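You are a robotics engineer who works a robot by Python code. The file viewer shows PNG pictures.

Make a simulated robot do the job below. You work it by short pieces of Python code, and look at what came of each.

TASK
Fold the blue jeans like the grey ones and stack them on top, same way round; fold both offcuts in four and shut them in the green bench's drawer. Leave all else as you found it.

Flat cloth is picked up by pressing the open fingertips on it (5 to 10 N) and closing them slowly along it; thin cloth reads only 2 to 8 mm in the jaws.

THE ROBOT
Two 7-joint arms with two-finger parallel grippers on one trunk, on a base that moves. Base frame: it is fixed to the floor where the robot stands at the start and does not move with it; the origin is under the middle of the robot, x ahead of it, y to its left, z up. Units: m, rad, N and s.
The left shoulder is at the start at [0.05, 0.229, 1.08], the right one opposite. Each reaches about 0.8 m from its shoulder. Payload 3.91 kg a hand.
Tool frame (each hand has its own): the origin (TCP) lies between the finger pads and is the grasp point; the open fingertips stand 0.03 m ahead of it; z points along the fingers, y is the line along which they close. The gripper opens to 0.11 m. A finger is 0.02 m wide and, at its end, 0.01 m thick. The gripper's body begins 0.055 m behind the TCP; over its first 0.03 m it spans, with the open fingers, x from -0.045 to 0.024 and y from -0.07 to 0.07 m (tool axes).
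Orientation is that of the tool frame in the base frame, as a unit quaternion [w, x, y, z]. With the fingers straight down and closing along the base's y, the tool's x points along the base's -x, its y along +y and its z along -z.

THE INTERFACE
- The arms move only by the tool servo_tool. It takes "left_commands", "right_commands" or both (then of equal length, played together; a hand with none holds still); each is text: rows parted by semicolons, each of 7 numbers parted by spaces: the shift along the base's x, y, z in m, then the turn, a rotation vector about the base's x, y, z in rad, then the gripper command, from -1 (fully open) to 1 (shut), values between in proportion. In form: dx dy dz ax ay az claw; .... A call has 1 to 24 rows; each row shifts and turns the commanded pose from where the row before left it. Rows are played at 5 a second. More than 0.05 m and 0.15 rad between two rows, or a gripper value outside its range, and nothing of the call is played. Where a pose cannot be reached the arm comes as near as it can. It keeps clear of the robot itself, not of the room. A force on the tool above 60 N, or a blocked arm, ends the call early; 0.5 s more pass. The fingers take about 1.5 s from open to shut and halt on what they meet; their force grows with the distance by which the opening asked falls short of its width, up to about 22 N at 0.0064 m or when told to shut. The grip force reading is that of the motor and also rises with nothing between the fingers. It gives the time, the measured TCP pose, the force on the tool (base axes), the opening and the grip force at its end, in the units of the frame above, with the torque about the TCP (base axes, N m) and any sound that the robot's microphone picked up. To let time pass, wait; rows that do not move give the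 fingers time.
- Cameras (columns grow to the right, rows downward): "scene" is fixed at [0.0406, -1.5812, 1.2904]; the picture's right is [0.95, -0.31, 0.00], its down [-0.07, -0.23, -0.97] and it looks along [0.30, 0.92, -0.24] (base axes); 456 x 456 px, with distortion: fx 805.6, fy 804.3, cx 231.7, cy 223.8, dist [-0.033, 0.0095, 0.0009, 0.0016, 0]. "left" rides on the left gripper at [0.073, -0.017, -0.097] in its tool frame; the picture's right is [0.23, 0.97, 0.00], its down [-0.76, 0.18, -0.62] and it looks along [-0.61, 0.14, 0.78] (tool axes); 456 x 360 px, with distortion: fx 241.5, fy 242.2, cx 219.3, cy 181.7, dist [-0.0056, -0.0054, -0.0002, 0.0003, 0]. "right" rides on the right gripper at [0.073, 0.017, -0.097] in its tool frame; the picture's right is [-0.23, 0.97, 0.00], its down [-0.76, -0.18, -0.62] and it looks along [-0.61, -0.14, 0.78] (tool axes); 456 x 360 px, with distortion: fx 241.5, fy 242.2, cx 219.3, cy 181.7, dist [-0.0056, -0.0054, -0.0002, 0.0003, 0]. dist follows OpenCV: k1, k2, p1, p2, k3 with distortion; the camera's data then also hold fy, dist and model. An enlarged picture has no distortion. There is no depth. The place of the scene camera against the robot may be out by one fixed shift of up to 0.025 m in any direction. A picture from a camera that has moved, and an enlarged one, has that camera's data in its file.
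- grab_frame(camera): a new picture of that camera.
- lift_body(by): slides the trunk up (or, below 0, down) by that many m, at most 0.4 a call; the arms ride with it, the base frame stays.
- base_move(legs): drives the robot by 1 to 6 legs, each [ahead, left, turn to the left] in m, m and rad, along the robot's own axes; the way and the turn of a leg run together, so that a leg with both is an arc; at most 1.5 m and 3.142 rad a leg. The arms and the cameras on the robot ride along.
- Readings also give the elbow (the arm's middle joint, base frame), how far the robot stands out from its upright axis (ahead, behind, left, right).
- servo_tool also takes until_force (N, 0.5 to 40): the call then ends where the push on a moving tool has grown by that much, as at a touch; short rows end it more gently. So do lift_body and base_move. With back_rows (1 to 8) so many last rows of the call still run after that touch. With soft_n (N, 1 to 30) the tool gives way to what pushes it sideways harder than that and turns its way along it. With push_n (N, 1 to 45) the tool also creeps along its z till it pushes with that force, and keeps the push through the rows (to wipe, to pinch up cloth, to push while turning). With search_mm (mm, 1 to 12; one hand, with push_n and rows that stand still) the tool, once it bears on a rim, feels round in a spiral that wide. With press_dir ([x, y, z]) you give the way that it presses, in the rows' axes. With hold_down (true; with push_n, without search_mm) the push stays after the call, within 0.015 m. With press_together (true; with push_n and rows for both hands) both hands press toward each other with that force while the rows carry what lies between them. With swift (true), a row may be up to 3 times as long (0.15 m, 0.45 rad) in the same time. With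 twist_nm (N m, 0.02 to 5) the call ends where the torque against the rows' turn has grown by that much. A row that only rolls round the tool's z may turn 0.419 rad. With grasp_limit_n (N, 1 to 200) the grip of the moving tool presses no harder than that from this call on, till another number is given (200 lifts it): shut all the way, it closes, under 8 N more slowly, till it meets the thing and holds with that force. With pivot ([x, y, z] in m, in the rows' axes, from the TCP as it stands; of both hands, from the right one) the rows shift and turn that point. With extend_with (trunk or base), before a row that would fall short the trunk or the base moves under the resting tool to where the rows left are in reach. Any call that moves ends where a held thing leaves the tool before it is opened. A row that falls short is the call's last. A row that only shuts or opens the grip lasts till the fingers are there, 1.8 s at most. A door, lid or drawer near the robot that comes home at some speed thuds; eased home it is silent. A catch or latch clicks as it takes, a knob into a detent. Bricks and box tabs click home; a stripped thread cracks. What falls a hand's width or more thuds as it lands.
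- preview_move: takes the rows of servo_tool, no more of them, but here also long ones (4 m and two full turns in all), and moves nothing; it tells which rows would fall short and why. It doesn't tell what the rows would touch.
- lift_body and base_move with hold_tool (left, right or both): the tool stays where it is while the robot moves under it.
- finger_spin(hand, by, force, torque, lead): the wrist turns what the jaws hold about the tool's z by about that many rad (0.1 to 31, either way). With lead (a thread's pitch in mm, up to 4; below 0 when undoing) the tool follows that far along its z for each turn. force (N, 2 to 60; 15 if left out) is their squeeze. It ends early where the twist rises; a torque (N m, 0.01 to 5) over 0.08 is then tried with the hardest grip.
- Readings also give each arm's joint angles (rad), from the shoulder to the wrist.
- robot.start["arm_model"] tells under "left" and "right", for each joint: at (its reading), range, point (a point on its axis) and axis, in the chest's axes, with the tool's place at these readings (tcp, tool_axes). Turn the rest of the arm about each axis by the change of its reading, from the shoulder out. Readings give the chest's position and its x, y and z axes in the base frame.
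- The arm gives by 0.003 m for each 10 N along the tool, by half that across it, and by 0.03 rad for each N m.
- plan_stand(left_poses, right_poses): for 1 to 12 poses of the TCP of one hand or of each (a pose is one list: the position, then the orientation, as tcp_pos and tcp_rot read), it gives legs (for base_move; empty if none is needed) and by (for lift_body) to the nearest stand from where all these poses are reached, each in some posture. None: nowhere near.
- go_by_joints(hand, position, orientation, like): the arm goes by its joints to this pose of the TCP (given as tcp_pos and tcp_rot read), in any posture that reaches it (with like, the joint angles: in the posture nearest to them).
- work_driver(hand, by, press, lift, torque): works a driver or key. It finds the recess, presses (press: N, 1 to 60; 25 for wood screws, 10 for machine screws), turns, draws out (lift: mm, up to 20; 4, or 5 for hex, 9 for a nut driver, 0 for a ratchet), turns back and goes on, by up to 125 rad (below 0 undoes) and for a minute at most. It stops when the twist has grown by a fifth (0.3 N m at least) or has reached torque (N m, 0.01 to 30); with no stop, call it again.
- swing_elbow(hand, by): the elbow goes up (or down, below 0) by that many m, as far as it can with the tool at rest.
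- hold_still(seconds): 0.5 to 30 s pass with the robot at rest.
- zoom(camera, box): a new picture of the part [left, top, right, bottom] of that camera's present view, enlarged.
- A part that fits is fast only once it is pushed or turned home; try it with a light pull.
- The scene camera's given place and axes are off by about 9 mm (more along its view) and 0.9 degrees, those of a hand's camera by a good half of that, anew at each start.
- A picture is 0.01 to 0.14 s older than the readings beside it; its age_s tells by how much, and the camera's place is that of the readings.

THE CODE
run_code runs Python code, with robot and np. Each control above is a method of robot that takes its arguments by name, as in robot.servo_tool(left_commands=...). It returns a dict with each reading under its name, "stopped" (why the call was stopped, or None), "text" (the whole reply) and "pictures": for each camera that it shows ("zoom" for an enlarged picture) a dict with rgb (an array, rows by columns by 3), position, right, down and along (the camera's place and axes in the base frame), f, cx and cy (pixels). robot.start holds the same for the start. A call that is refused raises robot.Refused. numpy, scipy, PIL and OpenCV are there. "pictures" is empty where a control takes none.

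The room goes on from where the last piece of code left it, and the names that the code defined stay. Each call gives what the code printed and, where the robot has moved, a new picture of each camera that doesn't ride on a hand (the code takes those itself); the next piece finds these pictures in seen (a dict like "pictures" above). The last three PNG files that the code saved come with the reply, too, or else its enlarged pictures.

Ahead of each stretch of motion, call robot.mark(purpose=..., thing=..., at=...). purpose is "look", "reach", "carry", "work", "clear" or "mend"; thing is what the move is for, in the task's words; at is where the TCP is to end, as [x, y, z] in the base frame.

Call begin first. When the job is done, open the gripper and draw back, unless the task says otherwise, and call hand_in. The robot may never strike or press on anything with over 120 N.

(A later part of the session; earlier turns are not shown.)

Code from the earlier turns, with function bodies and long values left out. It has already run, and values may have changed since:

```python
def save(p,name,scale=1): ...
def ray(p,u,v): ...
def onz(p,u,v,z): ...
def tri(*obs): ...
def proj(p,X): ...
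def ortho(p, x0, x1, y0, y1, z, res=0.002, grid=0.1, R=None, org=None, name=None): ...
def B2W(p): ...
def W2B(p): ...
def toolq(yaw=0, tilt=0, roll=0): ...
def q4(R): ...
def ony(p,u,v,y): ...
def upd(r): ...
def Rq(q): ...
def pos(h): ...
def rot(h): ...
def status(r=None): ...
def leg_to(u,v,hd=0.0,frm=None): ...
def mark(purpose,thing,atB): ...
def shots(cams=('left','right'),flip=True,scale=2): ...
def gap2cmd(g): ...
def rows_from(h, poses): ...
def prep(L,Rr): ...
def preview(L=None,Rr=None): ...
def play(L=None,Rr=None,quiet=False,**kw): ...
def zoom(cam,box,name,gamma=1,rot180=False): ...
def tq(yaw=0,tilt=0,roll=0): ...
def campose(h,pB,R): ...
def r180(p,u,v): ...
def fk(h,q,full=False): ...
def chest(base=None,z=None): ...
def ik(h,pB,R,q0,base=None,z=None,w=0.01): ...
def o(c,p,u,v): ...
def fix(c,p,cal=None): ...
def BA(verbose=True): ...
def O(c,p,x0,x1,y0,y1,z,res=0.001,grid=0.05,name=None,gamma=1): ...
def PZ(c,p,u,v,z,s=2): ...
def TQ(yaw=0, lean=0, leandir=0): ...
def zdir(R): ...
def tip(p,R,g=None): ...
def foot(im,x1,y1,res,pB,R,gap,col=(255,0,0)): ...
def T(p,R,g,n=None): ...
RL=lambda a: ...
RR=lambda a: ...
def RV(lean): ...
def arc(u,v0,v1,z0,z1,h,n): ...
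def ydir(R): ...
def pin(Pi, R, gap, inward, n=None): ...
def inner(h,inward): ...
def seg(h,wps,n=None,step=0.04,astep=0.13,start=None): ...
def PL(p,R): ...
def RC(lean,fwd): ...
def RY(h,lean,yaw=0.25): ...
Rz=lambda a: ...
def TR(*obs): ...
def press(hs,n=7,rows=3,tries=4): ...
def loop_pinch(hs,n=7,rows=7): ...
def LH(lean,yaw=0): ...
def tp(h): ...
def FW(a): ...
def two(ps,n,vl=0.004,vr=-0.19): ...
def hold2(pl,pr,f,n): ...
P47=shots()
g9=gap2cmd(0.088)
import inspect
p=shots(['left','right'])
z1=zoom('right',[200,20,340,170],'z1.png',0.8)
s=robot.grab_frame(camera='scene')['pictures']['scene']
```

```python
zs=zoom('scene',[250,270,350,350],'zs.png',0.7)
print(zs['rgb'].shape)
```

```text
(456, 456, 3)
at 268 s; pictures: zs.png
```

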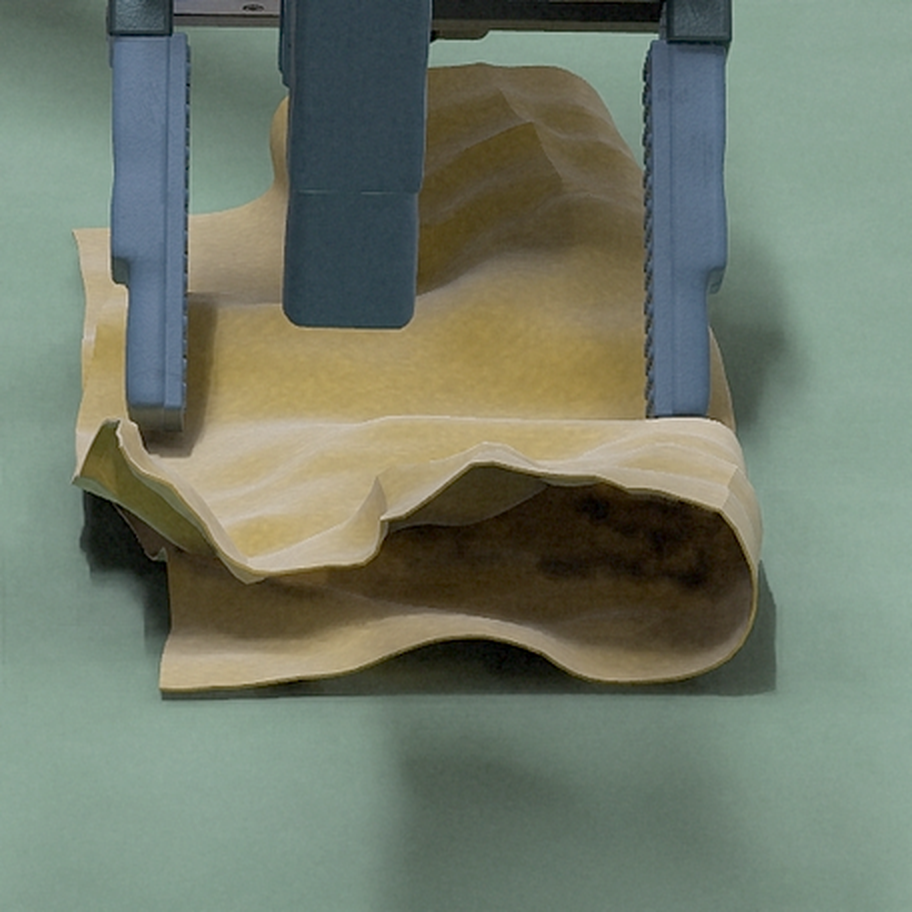

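```python
print(TR(('scene',zs,472,638),('right',z1,345,485)))
print(TR(('scene',zs,161,690),('right',z1,248,173)))
print(TR(('scene',zs,382,520),('right',z1,425,380)))
print(TR(('scene',zs,755,600),('right',z1,420,672)))
for px in [(380,668),(472,638),(560,668),(640,683)]:
    print(px,PZ('scene',zs,*px,0.81))
```

```text
(array([ 0.6382, -0.2434,  0.8171]), [0.0072, 0.0072])
(array([ 0.5816, -0.2467,  0.804 ]), [0.0038, 0.0038])
(array([ 0.6196, -0.2281,  0.831 ]), [0.004, 0.004])
(array([ 0.6864, -0.2351,  0.8235]), [0.0063, 0.0063])
(380, 668) [ 0.6159 -0.2506  0.81  ]
(472, 638) [ 0.6324 -0.2343  0.81  ]
(560, 668) [ 0.6473 -0.2476  0.81  ]
(640, 683) [ 0.6609 -0.2535  0.81  ]
at 268 s; pictures: none, as the robot has not moved
```

```python
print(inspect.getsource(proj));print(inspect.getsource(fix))
def PJ(c,p,PB):
    x=np.array(proj(fix(c,p),B2W(PB))).ravel()[:2];return (x+0.5)*2-0.5
Pr=inner('right',[0,-1,0]);print(Pr,PJ('scene',zs,Pr), PJ('scene',zs,Pr-0.01*ydir(rot('right'))*0-0.01*W2B(rot('right').as_matrix()[:,1])))
for s_ in (1,-1):
    Pl=inner('left',[s_,0,0]);print(Pl,PJ('scene',zs,Pl),PJ('right',p['right'],Pl))
```

```text
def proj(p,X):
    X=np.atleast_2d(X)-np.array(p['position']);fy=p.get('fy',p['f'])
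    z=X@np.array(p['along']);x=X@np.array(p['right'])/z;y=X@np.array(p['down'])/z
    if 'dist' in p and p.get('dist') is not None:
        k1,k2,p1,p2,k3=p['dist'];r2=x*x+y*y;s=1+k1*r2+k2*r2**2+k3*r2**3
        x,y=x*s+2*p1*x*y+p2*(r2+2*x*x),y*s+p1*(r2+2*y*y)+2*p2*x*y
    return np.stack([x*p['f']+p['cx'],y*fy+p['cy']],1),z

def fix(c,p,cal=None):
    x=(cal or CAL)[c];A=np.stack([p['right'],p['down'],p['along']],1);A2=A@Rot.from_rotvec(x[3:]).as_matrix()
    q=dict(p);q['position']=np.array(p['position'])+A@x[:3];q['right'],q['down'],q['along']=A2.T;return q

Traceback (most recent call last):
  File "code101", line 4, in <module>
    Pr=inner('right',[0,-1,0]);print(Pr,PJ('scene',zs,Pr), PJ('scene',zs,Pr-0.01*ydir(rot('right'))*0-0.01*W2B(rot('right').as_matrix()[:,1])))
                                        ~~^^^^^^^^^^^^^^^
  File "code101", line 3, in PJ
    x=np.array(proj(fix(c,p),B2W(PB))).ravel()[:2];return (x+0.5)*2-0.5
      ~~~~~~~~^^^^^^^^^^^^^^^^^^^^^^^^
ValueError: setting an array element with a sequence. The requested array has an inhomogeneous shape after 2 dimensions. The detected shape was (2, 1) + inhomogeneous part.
at 268 s; pictures: none, as the robot has not moved
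```

```python
def PJ(c,p,PB):
    x=proj(fix(c,p),B2W(PB))[0][0];return ((x+0.5)*2-0.5).round(0)
Pr=inner('right',[0,-1,0]);print(Pr,PJ('scene',zs,Pr), PJ('scene',zs,Pr-0.008*ydir(rot('right'))))
for s_ in (1,-1):
    Pl=inner('left',[s_,0,0]);print(Pl,PJ('scene',zs,Pl),PJ('right',p['right'],Pl))
for s_ in (1,-1):
    Pl=inner('right',[0,s_,0]);print(Pl,PJ('right',p['right'],Pl))
```

```text
[ 0.6099 -0.3181  0.9013] [369. 287.] [370. 315.]
[ 0.671  -0.1214  0.8084] [656. 442.] [687. 211.]
[ 0.5828 -0.1218  0.8081] [194. 429.] [702.  31.]
[ 0.6098 -0.2598  0.9194] [550. 269.]
[ 0.6099 -0.3181  0.9013] [349. 307.]
at 268 s; pictures: none, as the robot has not moved
```

```python
def foldpath(d=np.zeros(3),le=-0.8):
    P=arc(0.636,-0.22,0.0,0.815,0.835,0.085,8)
    ls=np.linspace(0.85,le,9)[1:]
    return [T(np.array([0.636,-0.22,0.815])-d,RV(0.85),1)]+[T(np.array(q)-d,RV(l),1) for q,l in zip(P,ls)]
for bu,bv in [(0.156,-0.135),(0.2,-0.04),(0.22,-0.02),(0.24,-0.06)]:
    d=np.array([bu-0.156,bv+0.135,0]);print('---',bu,bv)
    Lw=seg('left',[(np.array([0.55,0.25,1.0]),None,None,4)])
    Rw=seg('right',foldpath(d))
    try: preview(Lw,Rw)
    except Exception as e: print(e)
```

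```text
--- 0.156 -0.135
right hand would fall short: row 17, 18, 19, 20, 21 (row 17: joint 2 at its end (1 is at the shoulder); short by 0.007 m and 0.035 rad; no clear posture reaches the last pose from here; it does with the base 0.141 m ahead and 0.141 to the left; with extend_with the robot looks for a place from which the rows are in reach)
--- 0.2 -0.04
right hand would fall short: row 21 (row 21: joint 2, 6 at its end (1 is at the shoulder); short by 0.01 m and 0.052 rad; no clear posture reaches the last pose from here; it does with the base 0.1 m ahead and 0.0 to the left; it does with the tool turned by [-0.122, -0.349, 0.384] rad about the base axes; with extend_with the robot looks for a place from which the rows are in reach)
--- 0.22 -0.02
every row is in reach
--- 0.24 -0.06
right hand would fall short: row 21 (row 21: joint 2, 6 at its end (1 is at the shoulder); short by 0.016 m and 0.087 rad; no clear posture reaches the last pose from here; it does with the base 0.071 m ahead and 0.071 to the left; it does with the tool turned by [0.262, -0.367, 0.262] rad about the base axes; with extend_with the robot looks for a place from which the rows are in reach)
at 268 s; pictures: scene
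```

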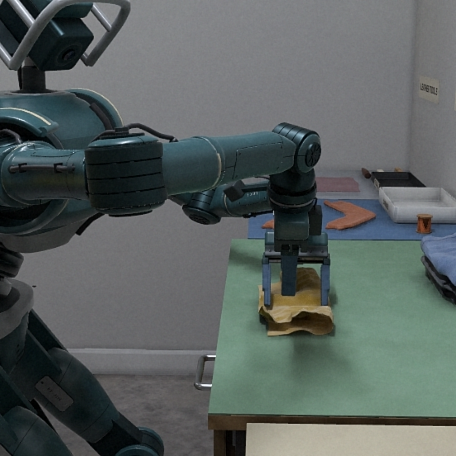

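```python
mark('reach','yellow offcut',[0.637,-0.235,0.85])
Rr=seg('right',[pin([0.637,-0.272,0.84],RV(0.45),0.075,[0,-1,0],3),pin([0.637,-0.256,0.8105],RV(0.5),0.08,[0,-1,0],3)])
play(None,Rr)
print(inner('right',[0,-1,0]))
p=shots(['right'])
zs=zoom('scene',[250,270,350,350],'zs.png',0.7)
z1=zoom('right',[80,90,260,230],'z1.png',0.8)
```

```text
stopped: None | t 270.1 | extra: ["right joints allow a turn about the tool's z of: [5.76, -0.698]", 'stops so far: 2']
left pos [ 0.6267 -0.1059  0.8337] z [ 0.01 -0.53 -0.85] y [-1. -0. -0.] F [-0.6  1.2  7.3] gap 0.0882 gf 0.1 q [ 0.95  0.46 -0.99  1.65 -1.8   1.38 -0.61]
right pos [ 0.6372 -0.2358  0.856 ] z [ 0.    0.48 -0.88] y [0.   0.88 0.48] F [-1.3 -0.4 -0.1] gap 0.081 gf 0.0 q [ 1.54  0.75 -1.71  1.69 -1.29  1.02 -2.3 ]
base [ 0.1561 -0.1354] 0.006 chest z 1.0806 out [0.53, 0.3, 0.42, 0.49]
[ 0.6373 -0.257   0.8103]
at 270 s; pictures: scene, right.png, zs.png, z1.png
```

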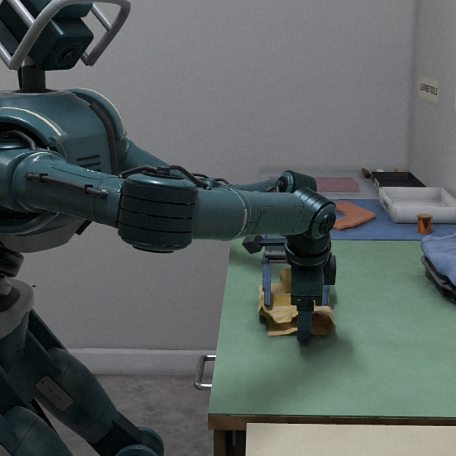

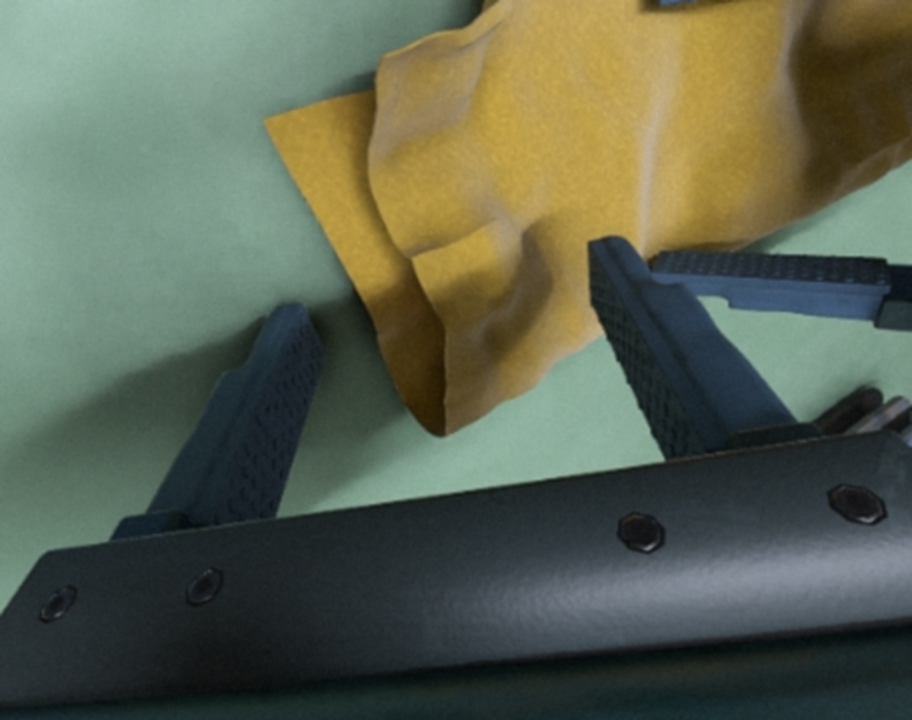

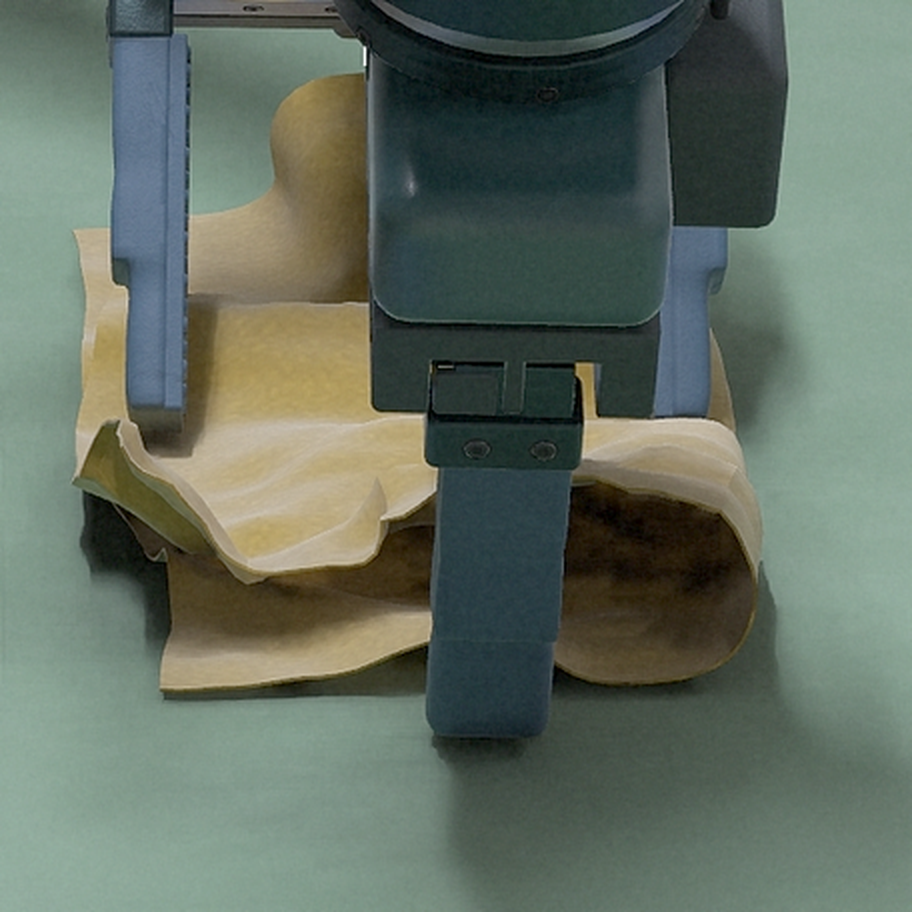

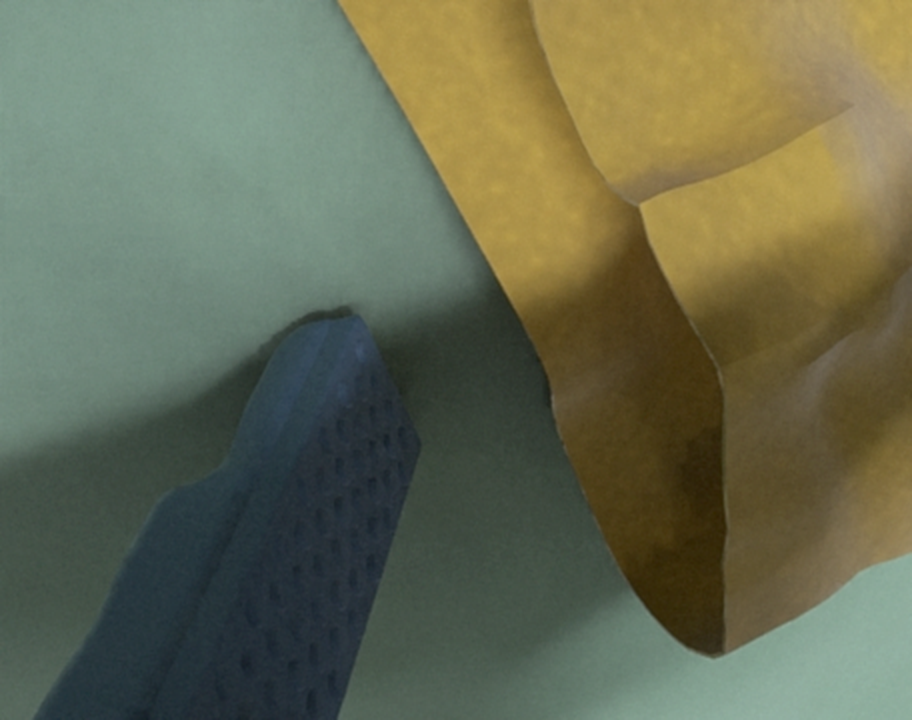

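```python
mark('reach','yellow offcut',[0.635,-0.215,0.86])
iw=[0,-1,0]
Rr=seg('right',[pin([0.6345,-0.248,0.8085],RV(0.5),0.08,iw,2),pin([0.6345,-0.236,0.8086],RV(0.52),0.08,iw,2),pin([0.6345,-0.228,0.8100],RV(0.72),0.075,iw,2),pin([0.6345,-0.218,0.8113],RV(0.9),0.065,iw,2)])
play(None,Rr)
print(inner('right',[0,-1,0]))
p=shots(['right'])
zs=zoom('scene',[250,270,350,350],'zs.png',0.7)
z1=zoom('right',[120,70,320,230],'z1.png',0.8)
```

```text
stopped: None | t 272.1 | extra: ["right joints allow a turn about the tool's z of: [6.283, -0.349]", 'stops so far: 2']
left pos [ 0.6267 -0.1062  0.8337] z [ 0.01 -0.53 -0.85] y [-1. -0. -0.] F [0.1 0.9 6.5] gap 0.0882 gf 0.0 q [ 0.95  0.46 -0.99  1.65 -1.8   1.38 -0.61]
right pos [ 0.6352 -0.2229  0.8568] z [-0.    0.78 -0.62] y [-0.    0.62  0.78] F [-2.2 -3.3  3.6] gap 0.0651 gf 0.0 q [ 1.28  0.84 -1.51  1.66 -1.    0.85 -2.65]
base [ 0.1561 -0.1354] 0.006 chest z 1.0807 out [0.53, 0.3, 0.42, 0.51]
[ 0.6352 -0.2198  0.8126]
at 272 s; pictures: scene, right.png, zs.png, z1.png
```

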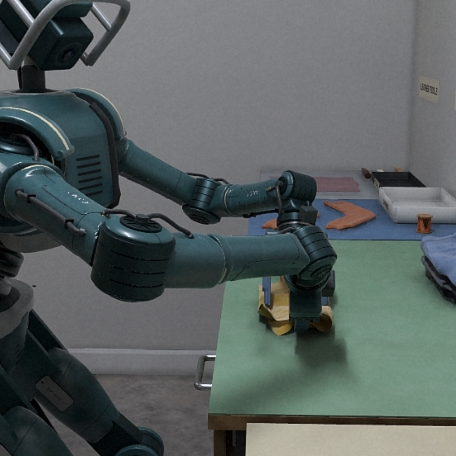

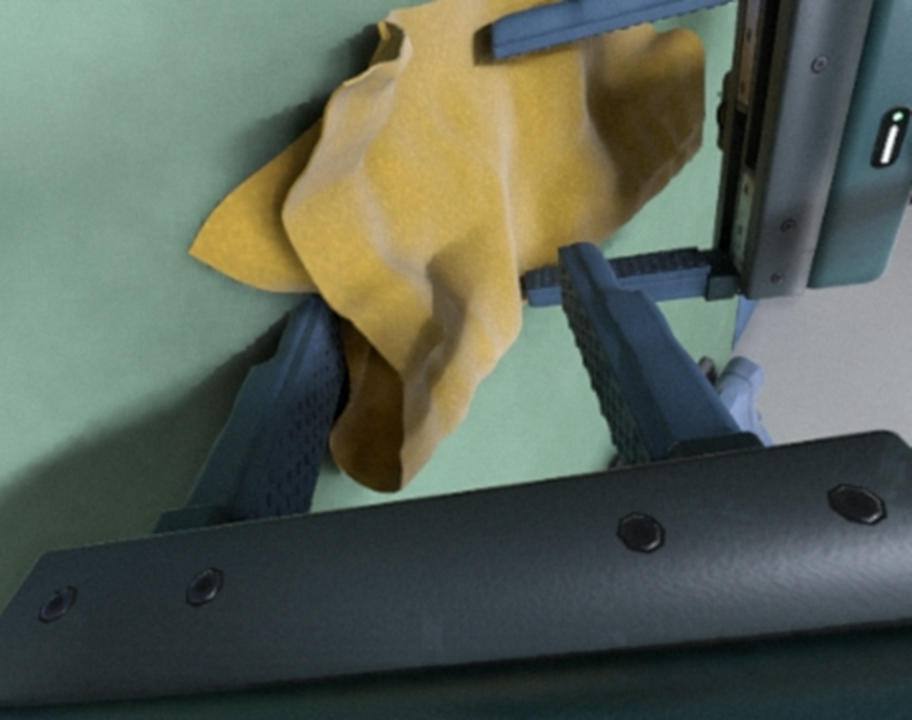

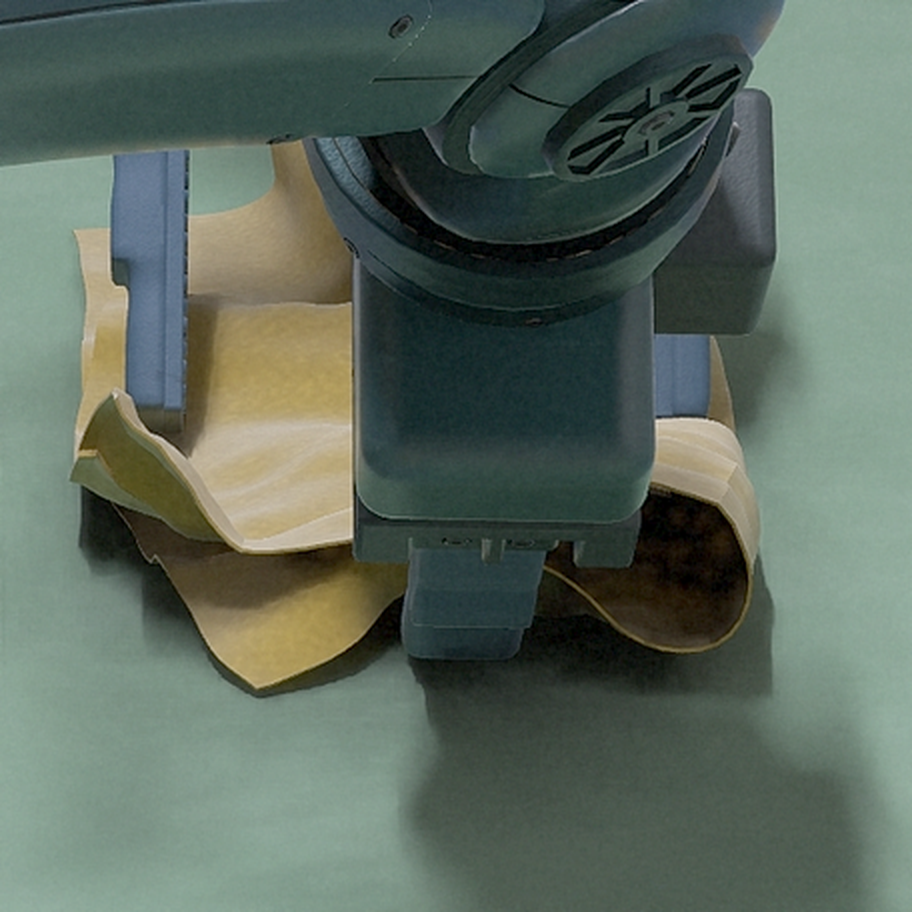

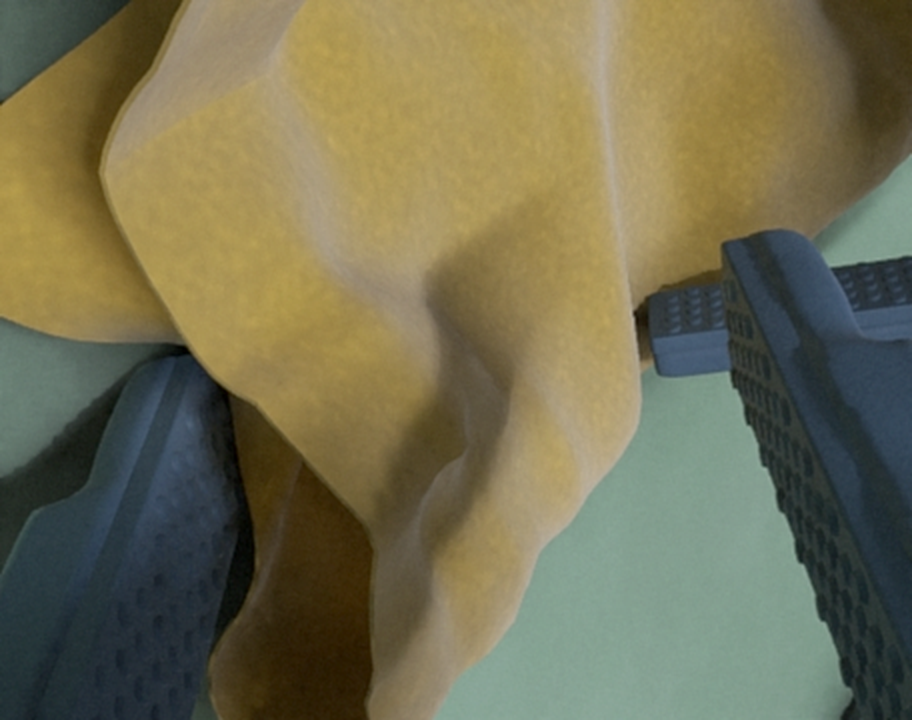

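```python
z1=zoom('right',[135,130,215,250],'z1.png',0.45)
z2=zoom('right',[140,130,200,190],'z2.png',0.45)
pl=shots(['left'])
```

```text
at 272 s; pictures: z1.png, z2.png, left.png
```

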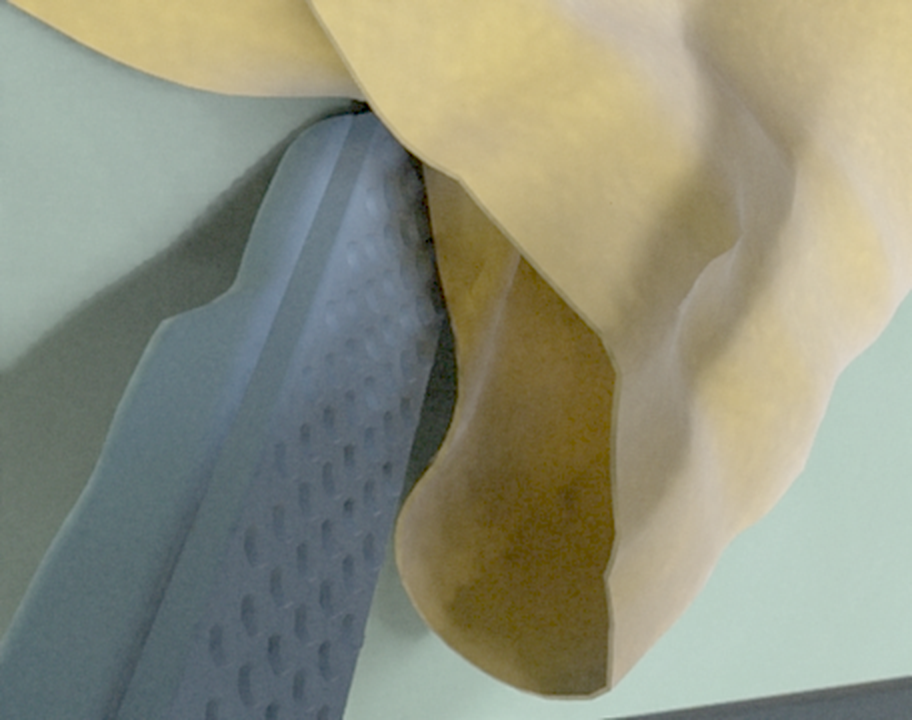

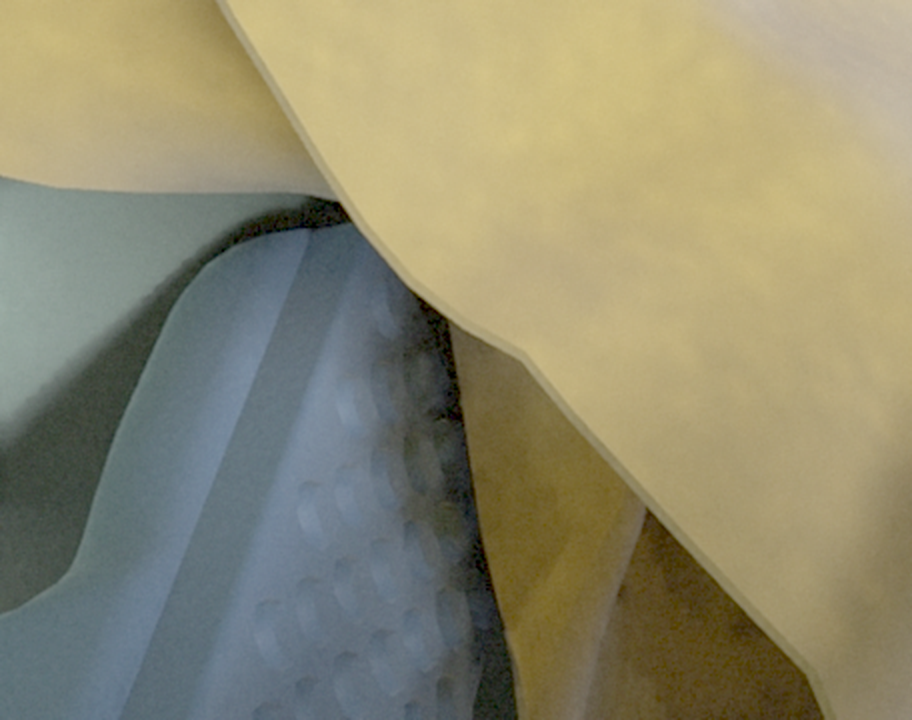

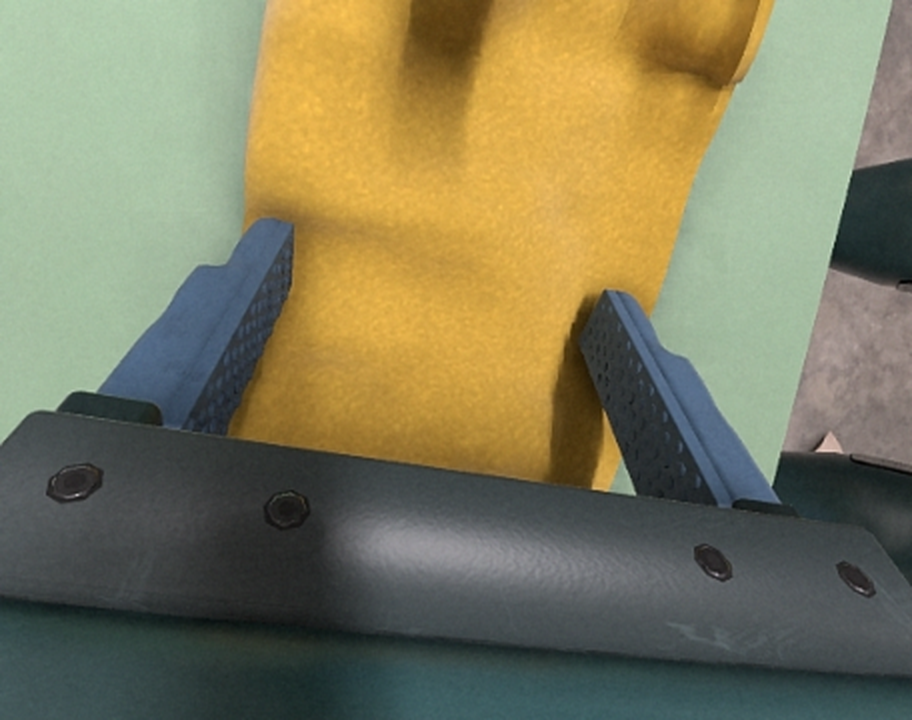

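```python
mark('reach','yellow offcut',[0.635,-0.228,0.865])
Rr=seg('right',[pin([0.635,-0.220,0.8135],RV(1.05),0.07,iw,2),pin([0.635,-0.217,0.8142],RV(1.19),0.08,iw,2)])
r=preview(None,Rr)
if 'every row' in r['text']:
    play(None,Rr)
    print(inner('right',[0,-1,0]))
    p=shots(['right'])
    z1=zoom('right',[100,110,220,250],'z1.png',0.5)
```

```text
every row is in reach
stopped: None | t 273.3 | extra: ["right joints allow a turn about the tool's z of: [6.283, -0.175]", 'stops so far: 2']
left pos [ 0.6267 -0.1063  0.8337] z [ 0.01 -0.53 -0.85] y [-1.   -0.01 -0.  ] F [-0.6  0.4  6.6] gap 0.0882 gf 0.0 q [ 0.95  0.46 -0.99  1.65 -1.8   1.38 -0.61]
right pos [ 0.6353 -0.2298  0.8618] z [ 0.    0.93 -0.37] y [0.   0.37 0.93] F [-1.5 -1.8  1. ] gap 0.0795 gf 0.1 q [ 1.03  0.87 -1.28  1.6  -0.74  0.87 -2.96]
base [ 0.1561 -0.1354] 0.006 chest z 1.0794 out [0.53, 0.3, 0.42, 0.52]
[ 0.6353 -0.2167  0.8138]
at 273 s; pictures: scene, right.png, z1.png
```

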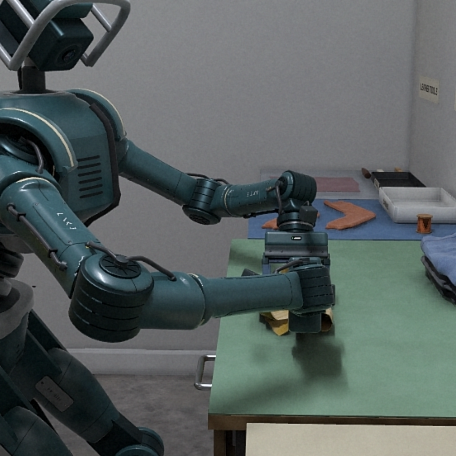

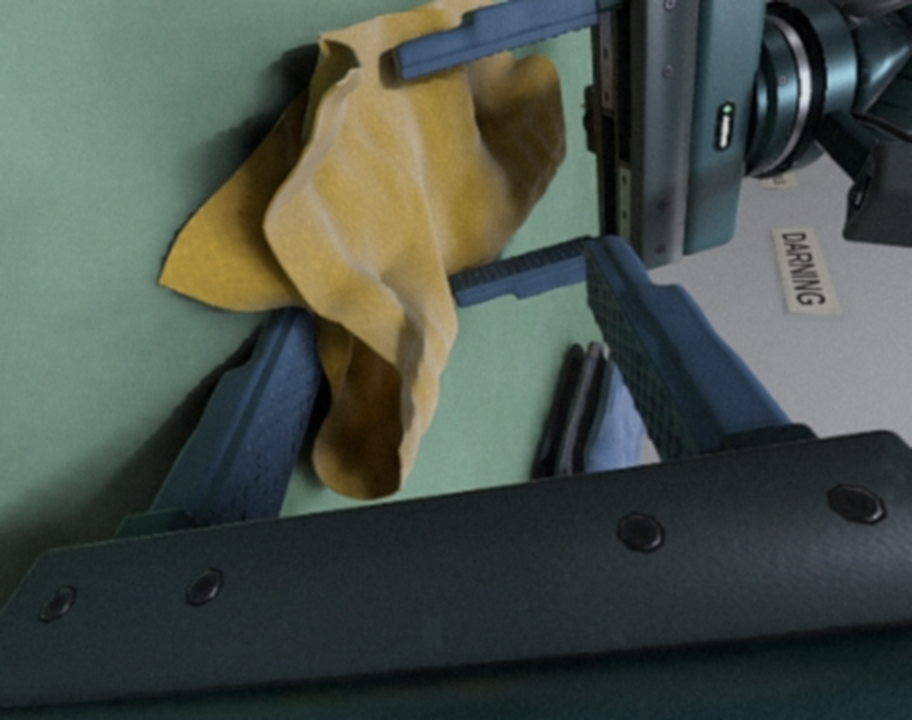

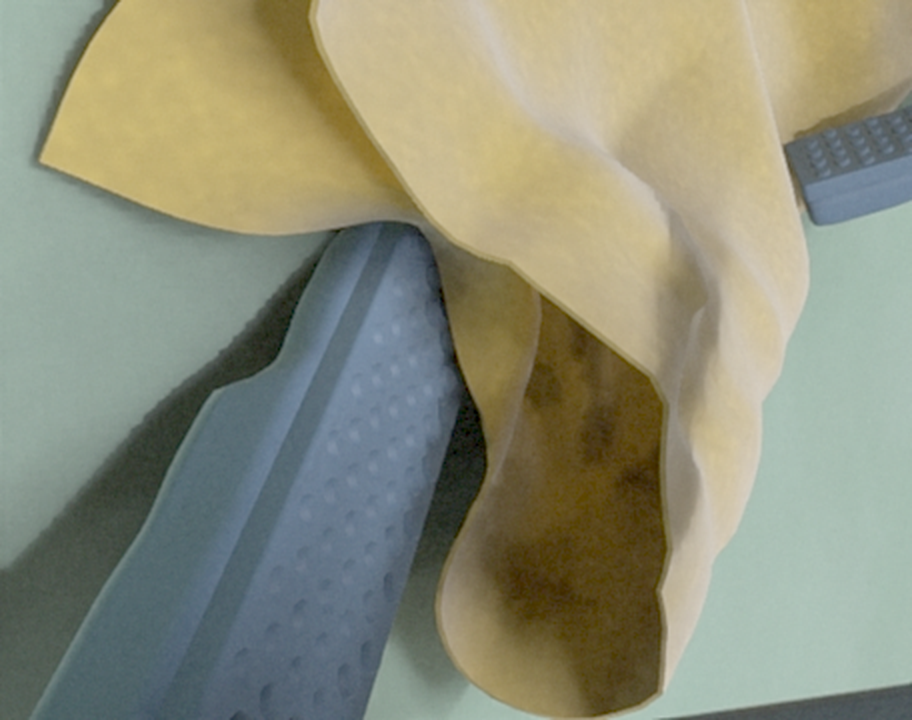

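```python
mark('reach','yellow offcut',[0.635,-0.22,0.838])
Rr=seg('right',[pin([0.635,-0.223,0.8125],RV(1.0),0.048,iw,3),pin([0.635,-0.226,0.8105],RV(0.72),0.035,iw,2),pin([0.635,-0.227,0.8082],RV(0.45),0.029,iw,2),pin([0.635,-0.227,0.8062],RV(0.22),0.027,iw,2)])
play(None,Rr)
print(inner('right',[0,-1,0]),inner('right',[0,1,0]))
p=shots(['right'])
z1=zoom('right',[150,90,300,230],'z1.png',0.6)
zs=zoom('scene',[250,270,350,350],'zs.png',0.7)
```

```text
stopped: None | t 275.6 | extra: ["right joints allow a turn about the tool's z of: [5.411, -0.873]", 'stops so far: 2']
left pos [ 0.6267 -0.1063  0.8337] z [ 0.01 -0.53 -0.85] y [-1.   -0.01 -0.  ] F [-0.7  1.   6.8] gap 0.0882 gf 0.0 q [ 0.95  0.46 -0.99  1.65 -1.8   1.38 -0.61]
right pos [ 0.6342 -0.219   0.8374] z [-0.    0.21 -0.98] y [-0.01  0.98  0.21] F [-0.1 -0.5 -0.6] gap 0.025 gf 0.0 q [ 1.56  0.57 -1.74  1.65 -1.48  1.21 -2.09]
base [ 0.1561 -0.1355] 0.006 chest z 1.0794 out [0.53, 0.3, 0.42, 0.45]
[ 0.6342 -0.2248  0.8054] [ 0.634  -0.2004  0.8108]
at 276 s; pictures: scene, right.png, z1.png, zs.png
```

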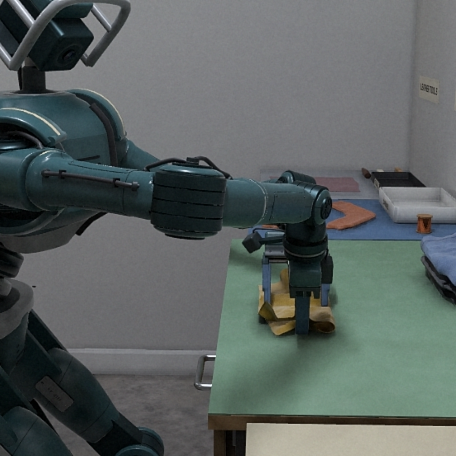

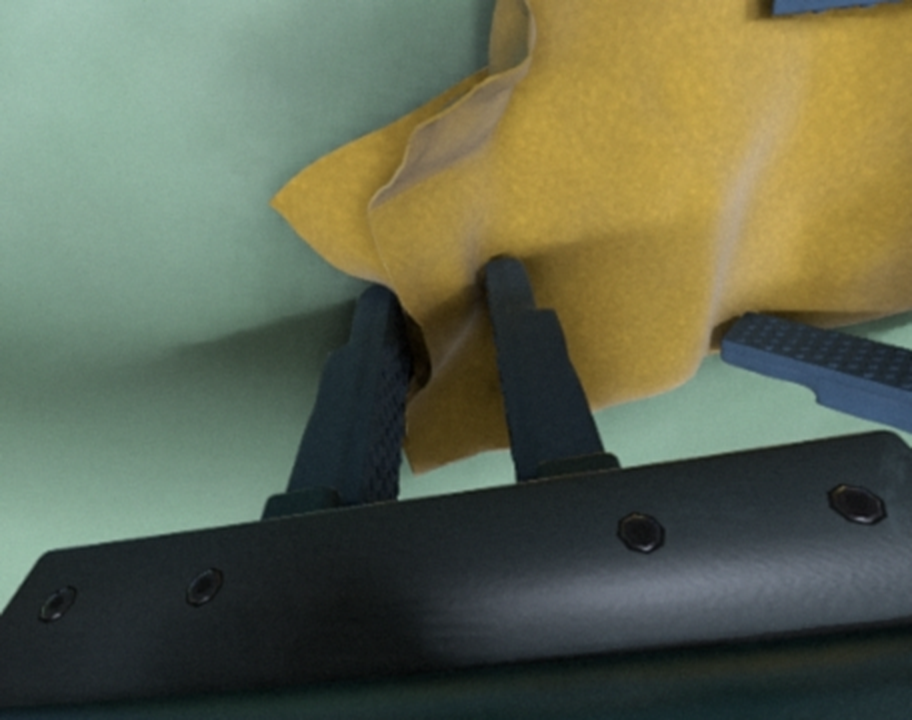

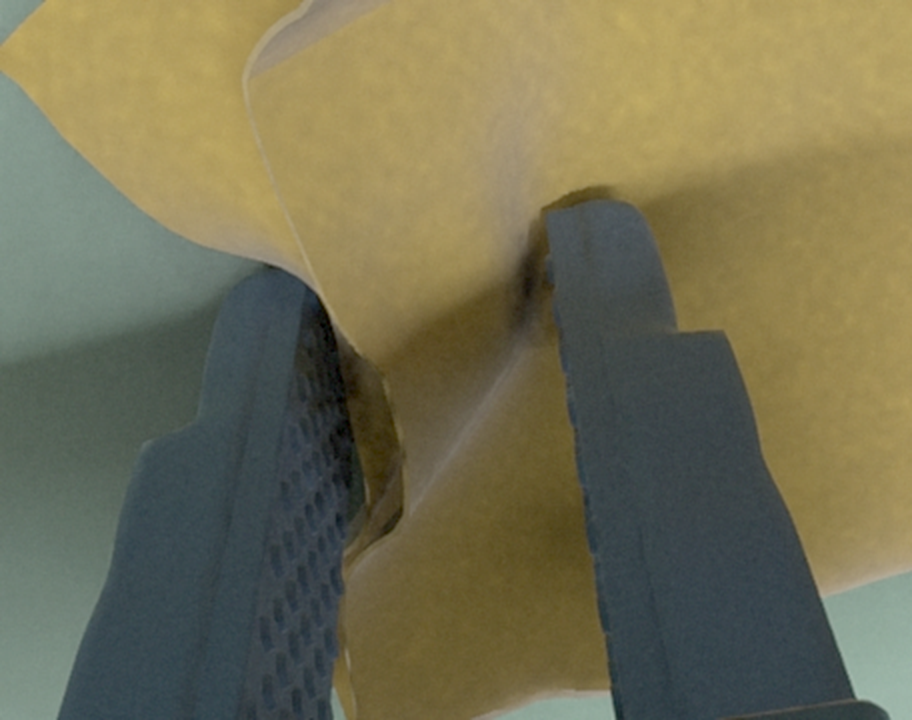

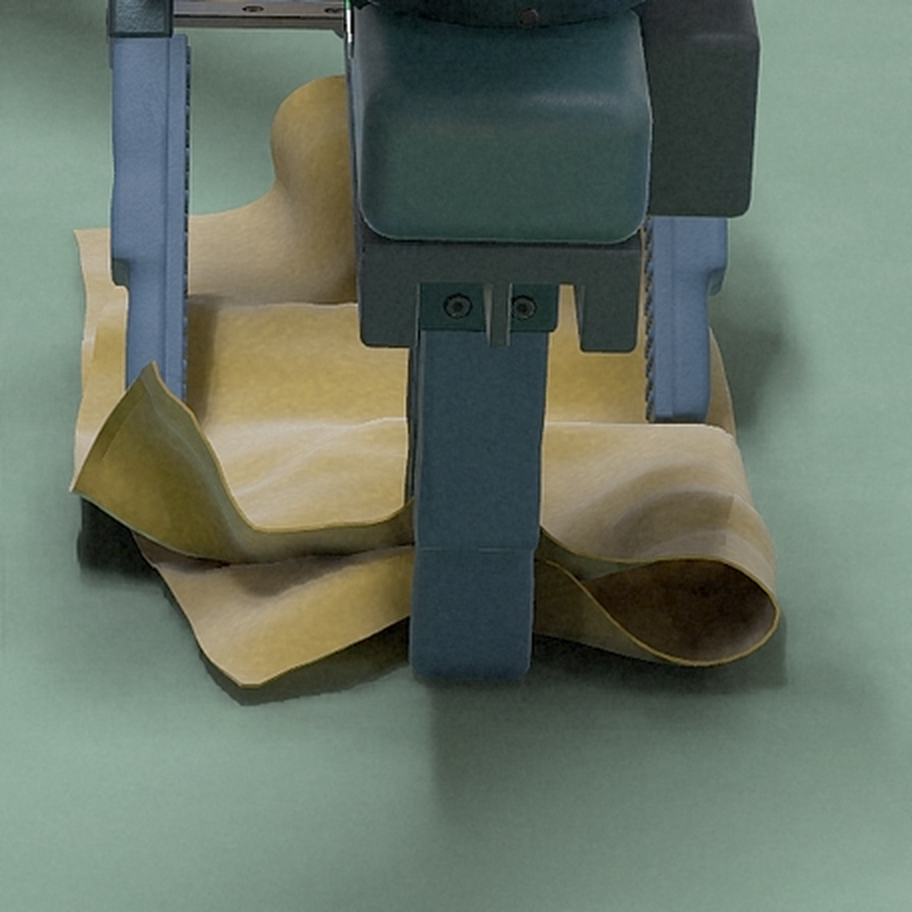

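```python
mark('work','yellow offcut',[0.634,-0.22,0.835])
ii=[0,1,0]
Rr=seg('right',[pin([0.634,-0.202,0.8093],RV(0.22),0.018,ii,2),pin([0.634,-0.203,0.8095],RV(0.33),0.011,ii,2),pin([0.634,-0.204,0.8105],RV(0.5),0.0,ii,3),(None,None,1,1)])
play(None,Rr)
print(inner('right',[0,-1,0]),inner('right',[0,1,0]))
p=shots(['right'])
z1=zoom('right',[150,90,300,230],'z1.png',0.6)
zs=zoom('scene',[250,270,350,350],'zs.png',0.7)
```

```text
stopped: None | t 277.4 | extra: ["right joints allow a turn about the tool's z of: [5.76, -0.698]", 'stops so far: 2']
left pos [ 0.6267 -0.1063  0.8337] z [ 0.01 -0.53 -0.85] y [-1.   -0.01 -0.  ] F [-0.6  0.7  6.6] gap 0.0882 gf 0.1 q [ 0.95  0.46 -0.99  1.65 -1.8   1.38 -0.61]
right pos [ 0.6336 -0.219   0.8367] z [-0.    0.49 -0.87] y [0.   0.87 0.49] F [-0.5 -0.5  0.3] gap 0.0026 gf 22.3 q [ 1.44  0.72 -1.63  1.68 -1.37  1.02 -2.26]
base [ 0.1561 -0.1354] 0.006 chest z 1.0794 out [0.53, 0.3, 0.42, 0.48]
[ 0.6336 -0.2055  0.8099] [ 0.6336 -0.2032  0.8112]
at 277 s; pictures: scene, right.png, z1.png, zs.png
```

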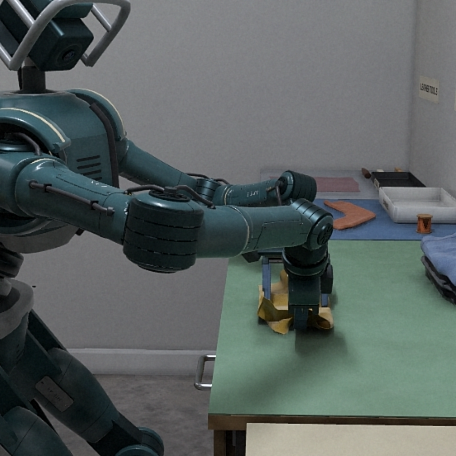

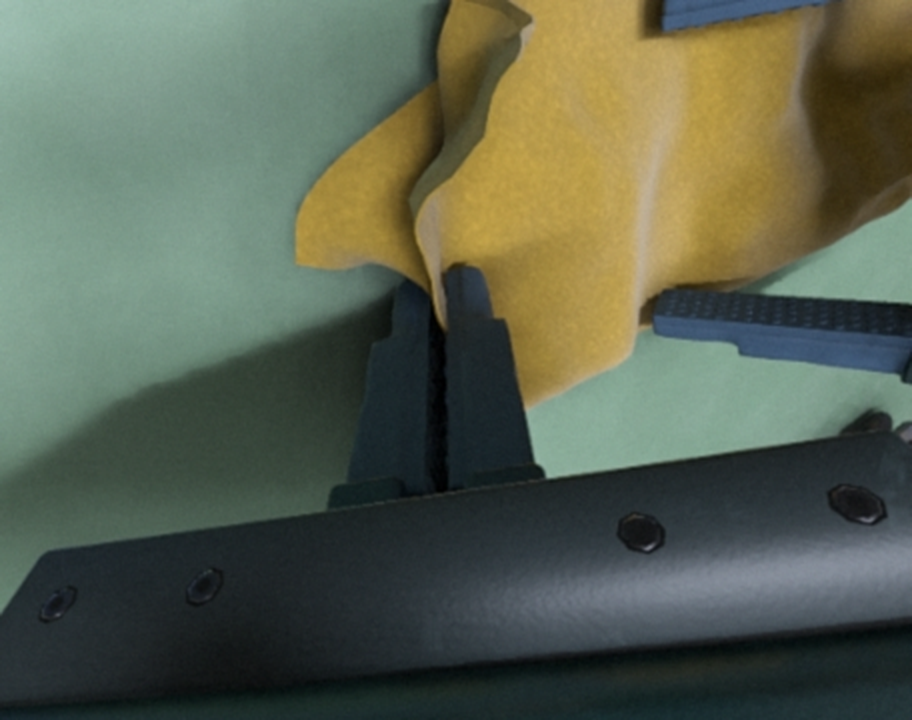

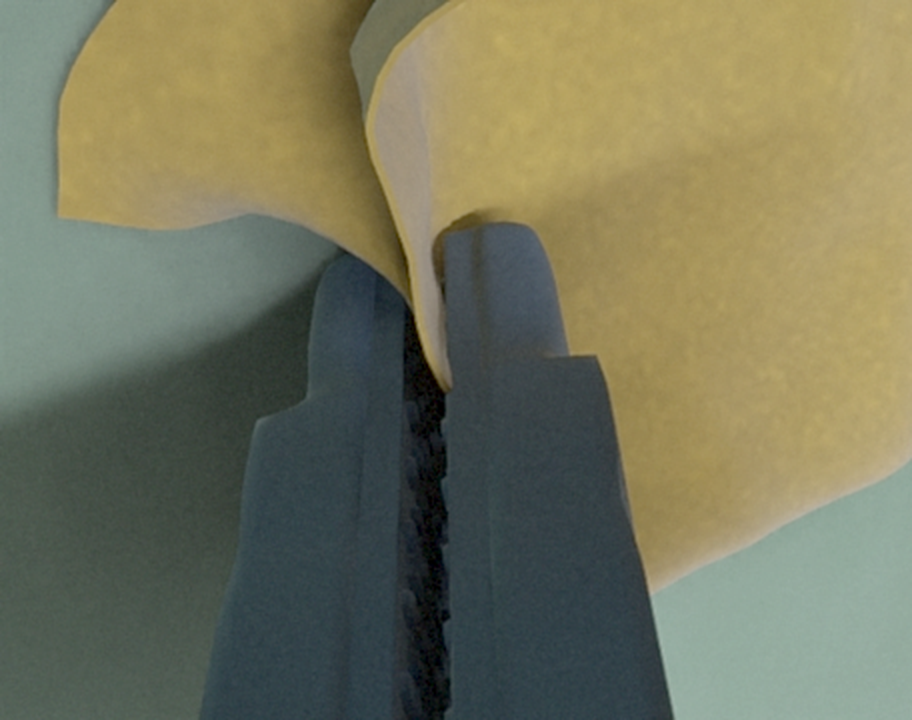

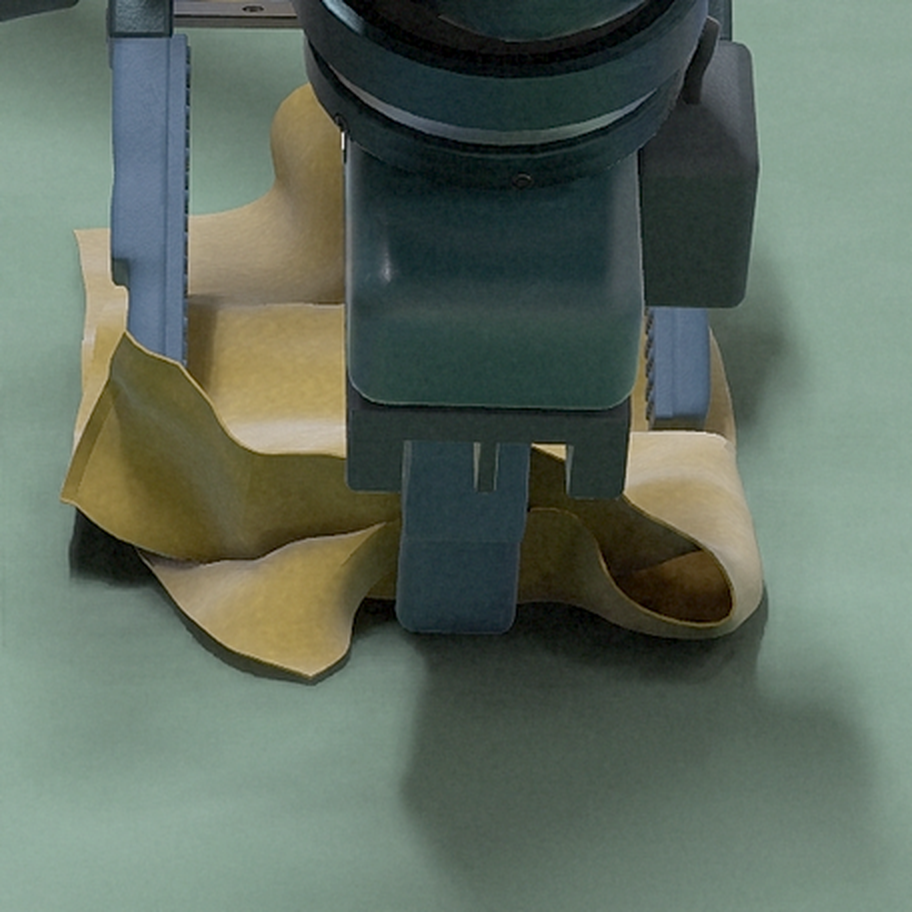

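```python
mark('work','yellow offcut',[0.634,-0.2,0.9])
Rr=seg('right',[T([0.634,-0.203,0.835],RV(0.55),1,3),T([0.634,-0.185,0.865],RV(0.45),1,3),(None,None,None,5)])
L=seg('left',[(None,None,None,2),([0.627,-0.085,0.875],LH(0.6),None,2),([0.61,0.02,0.95],LH(0.75),None,3),([0.57,0.19,0.98],LH(0.9),gap2cmd(0.07),4)])
r=preview(L,Rr)
if 'every row' in r['text']:
    play(L,Rr)
    p=shots()
    zs=zoom('scene',[240,260,360,350],'zs.png',0.7)
```

```text
every row is in reach
stopped: None | t 280.2 | extra: ["left joints allow a turn about the tool's z of: [1.92, -4.189]", "right joints allow a turn about the tool's z of: [5.76, -0.873]", 'stops so far: 2']
left pos [0.5693 0.1904 0.976 ] z [-0.   -0.78 -0.63] y [-1. -0.  0.] F [ 0.1 -0.4  0.2] gap 0.0694 gf 0.0 q [ 0.69  1.21 -0.4   1.66 -0.96  1.62 -1.17]
right pos [ 0.6342 -0.1975  0.8918] z [-0.01  0.43 -0.9 ] y [-0.    0.9   0.43] F [-0.9 -0.  -0.4] gap 0.0026 gf 22.0 q [ 1.58  0.64 -1.63  1.69 -1.33  1.14 -2.15]
base [ 0.1561 -0.1355] 0.006 chest z 1.0781 out [0.52, 0.3, 0.58, 0.46]
at 280 s; pictures: scene, left.png, right.png, zs.png
```

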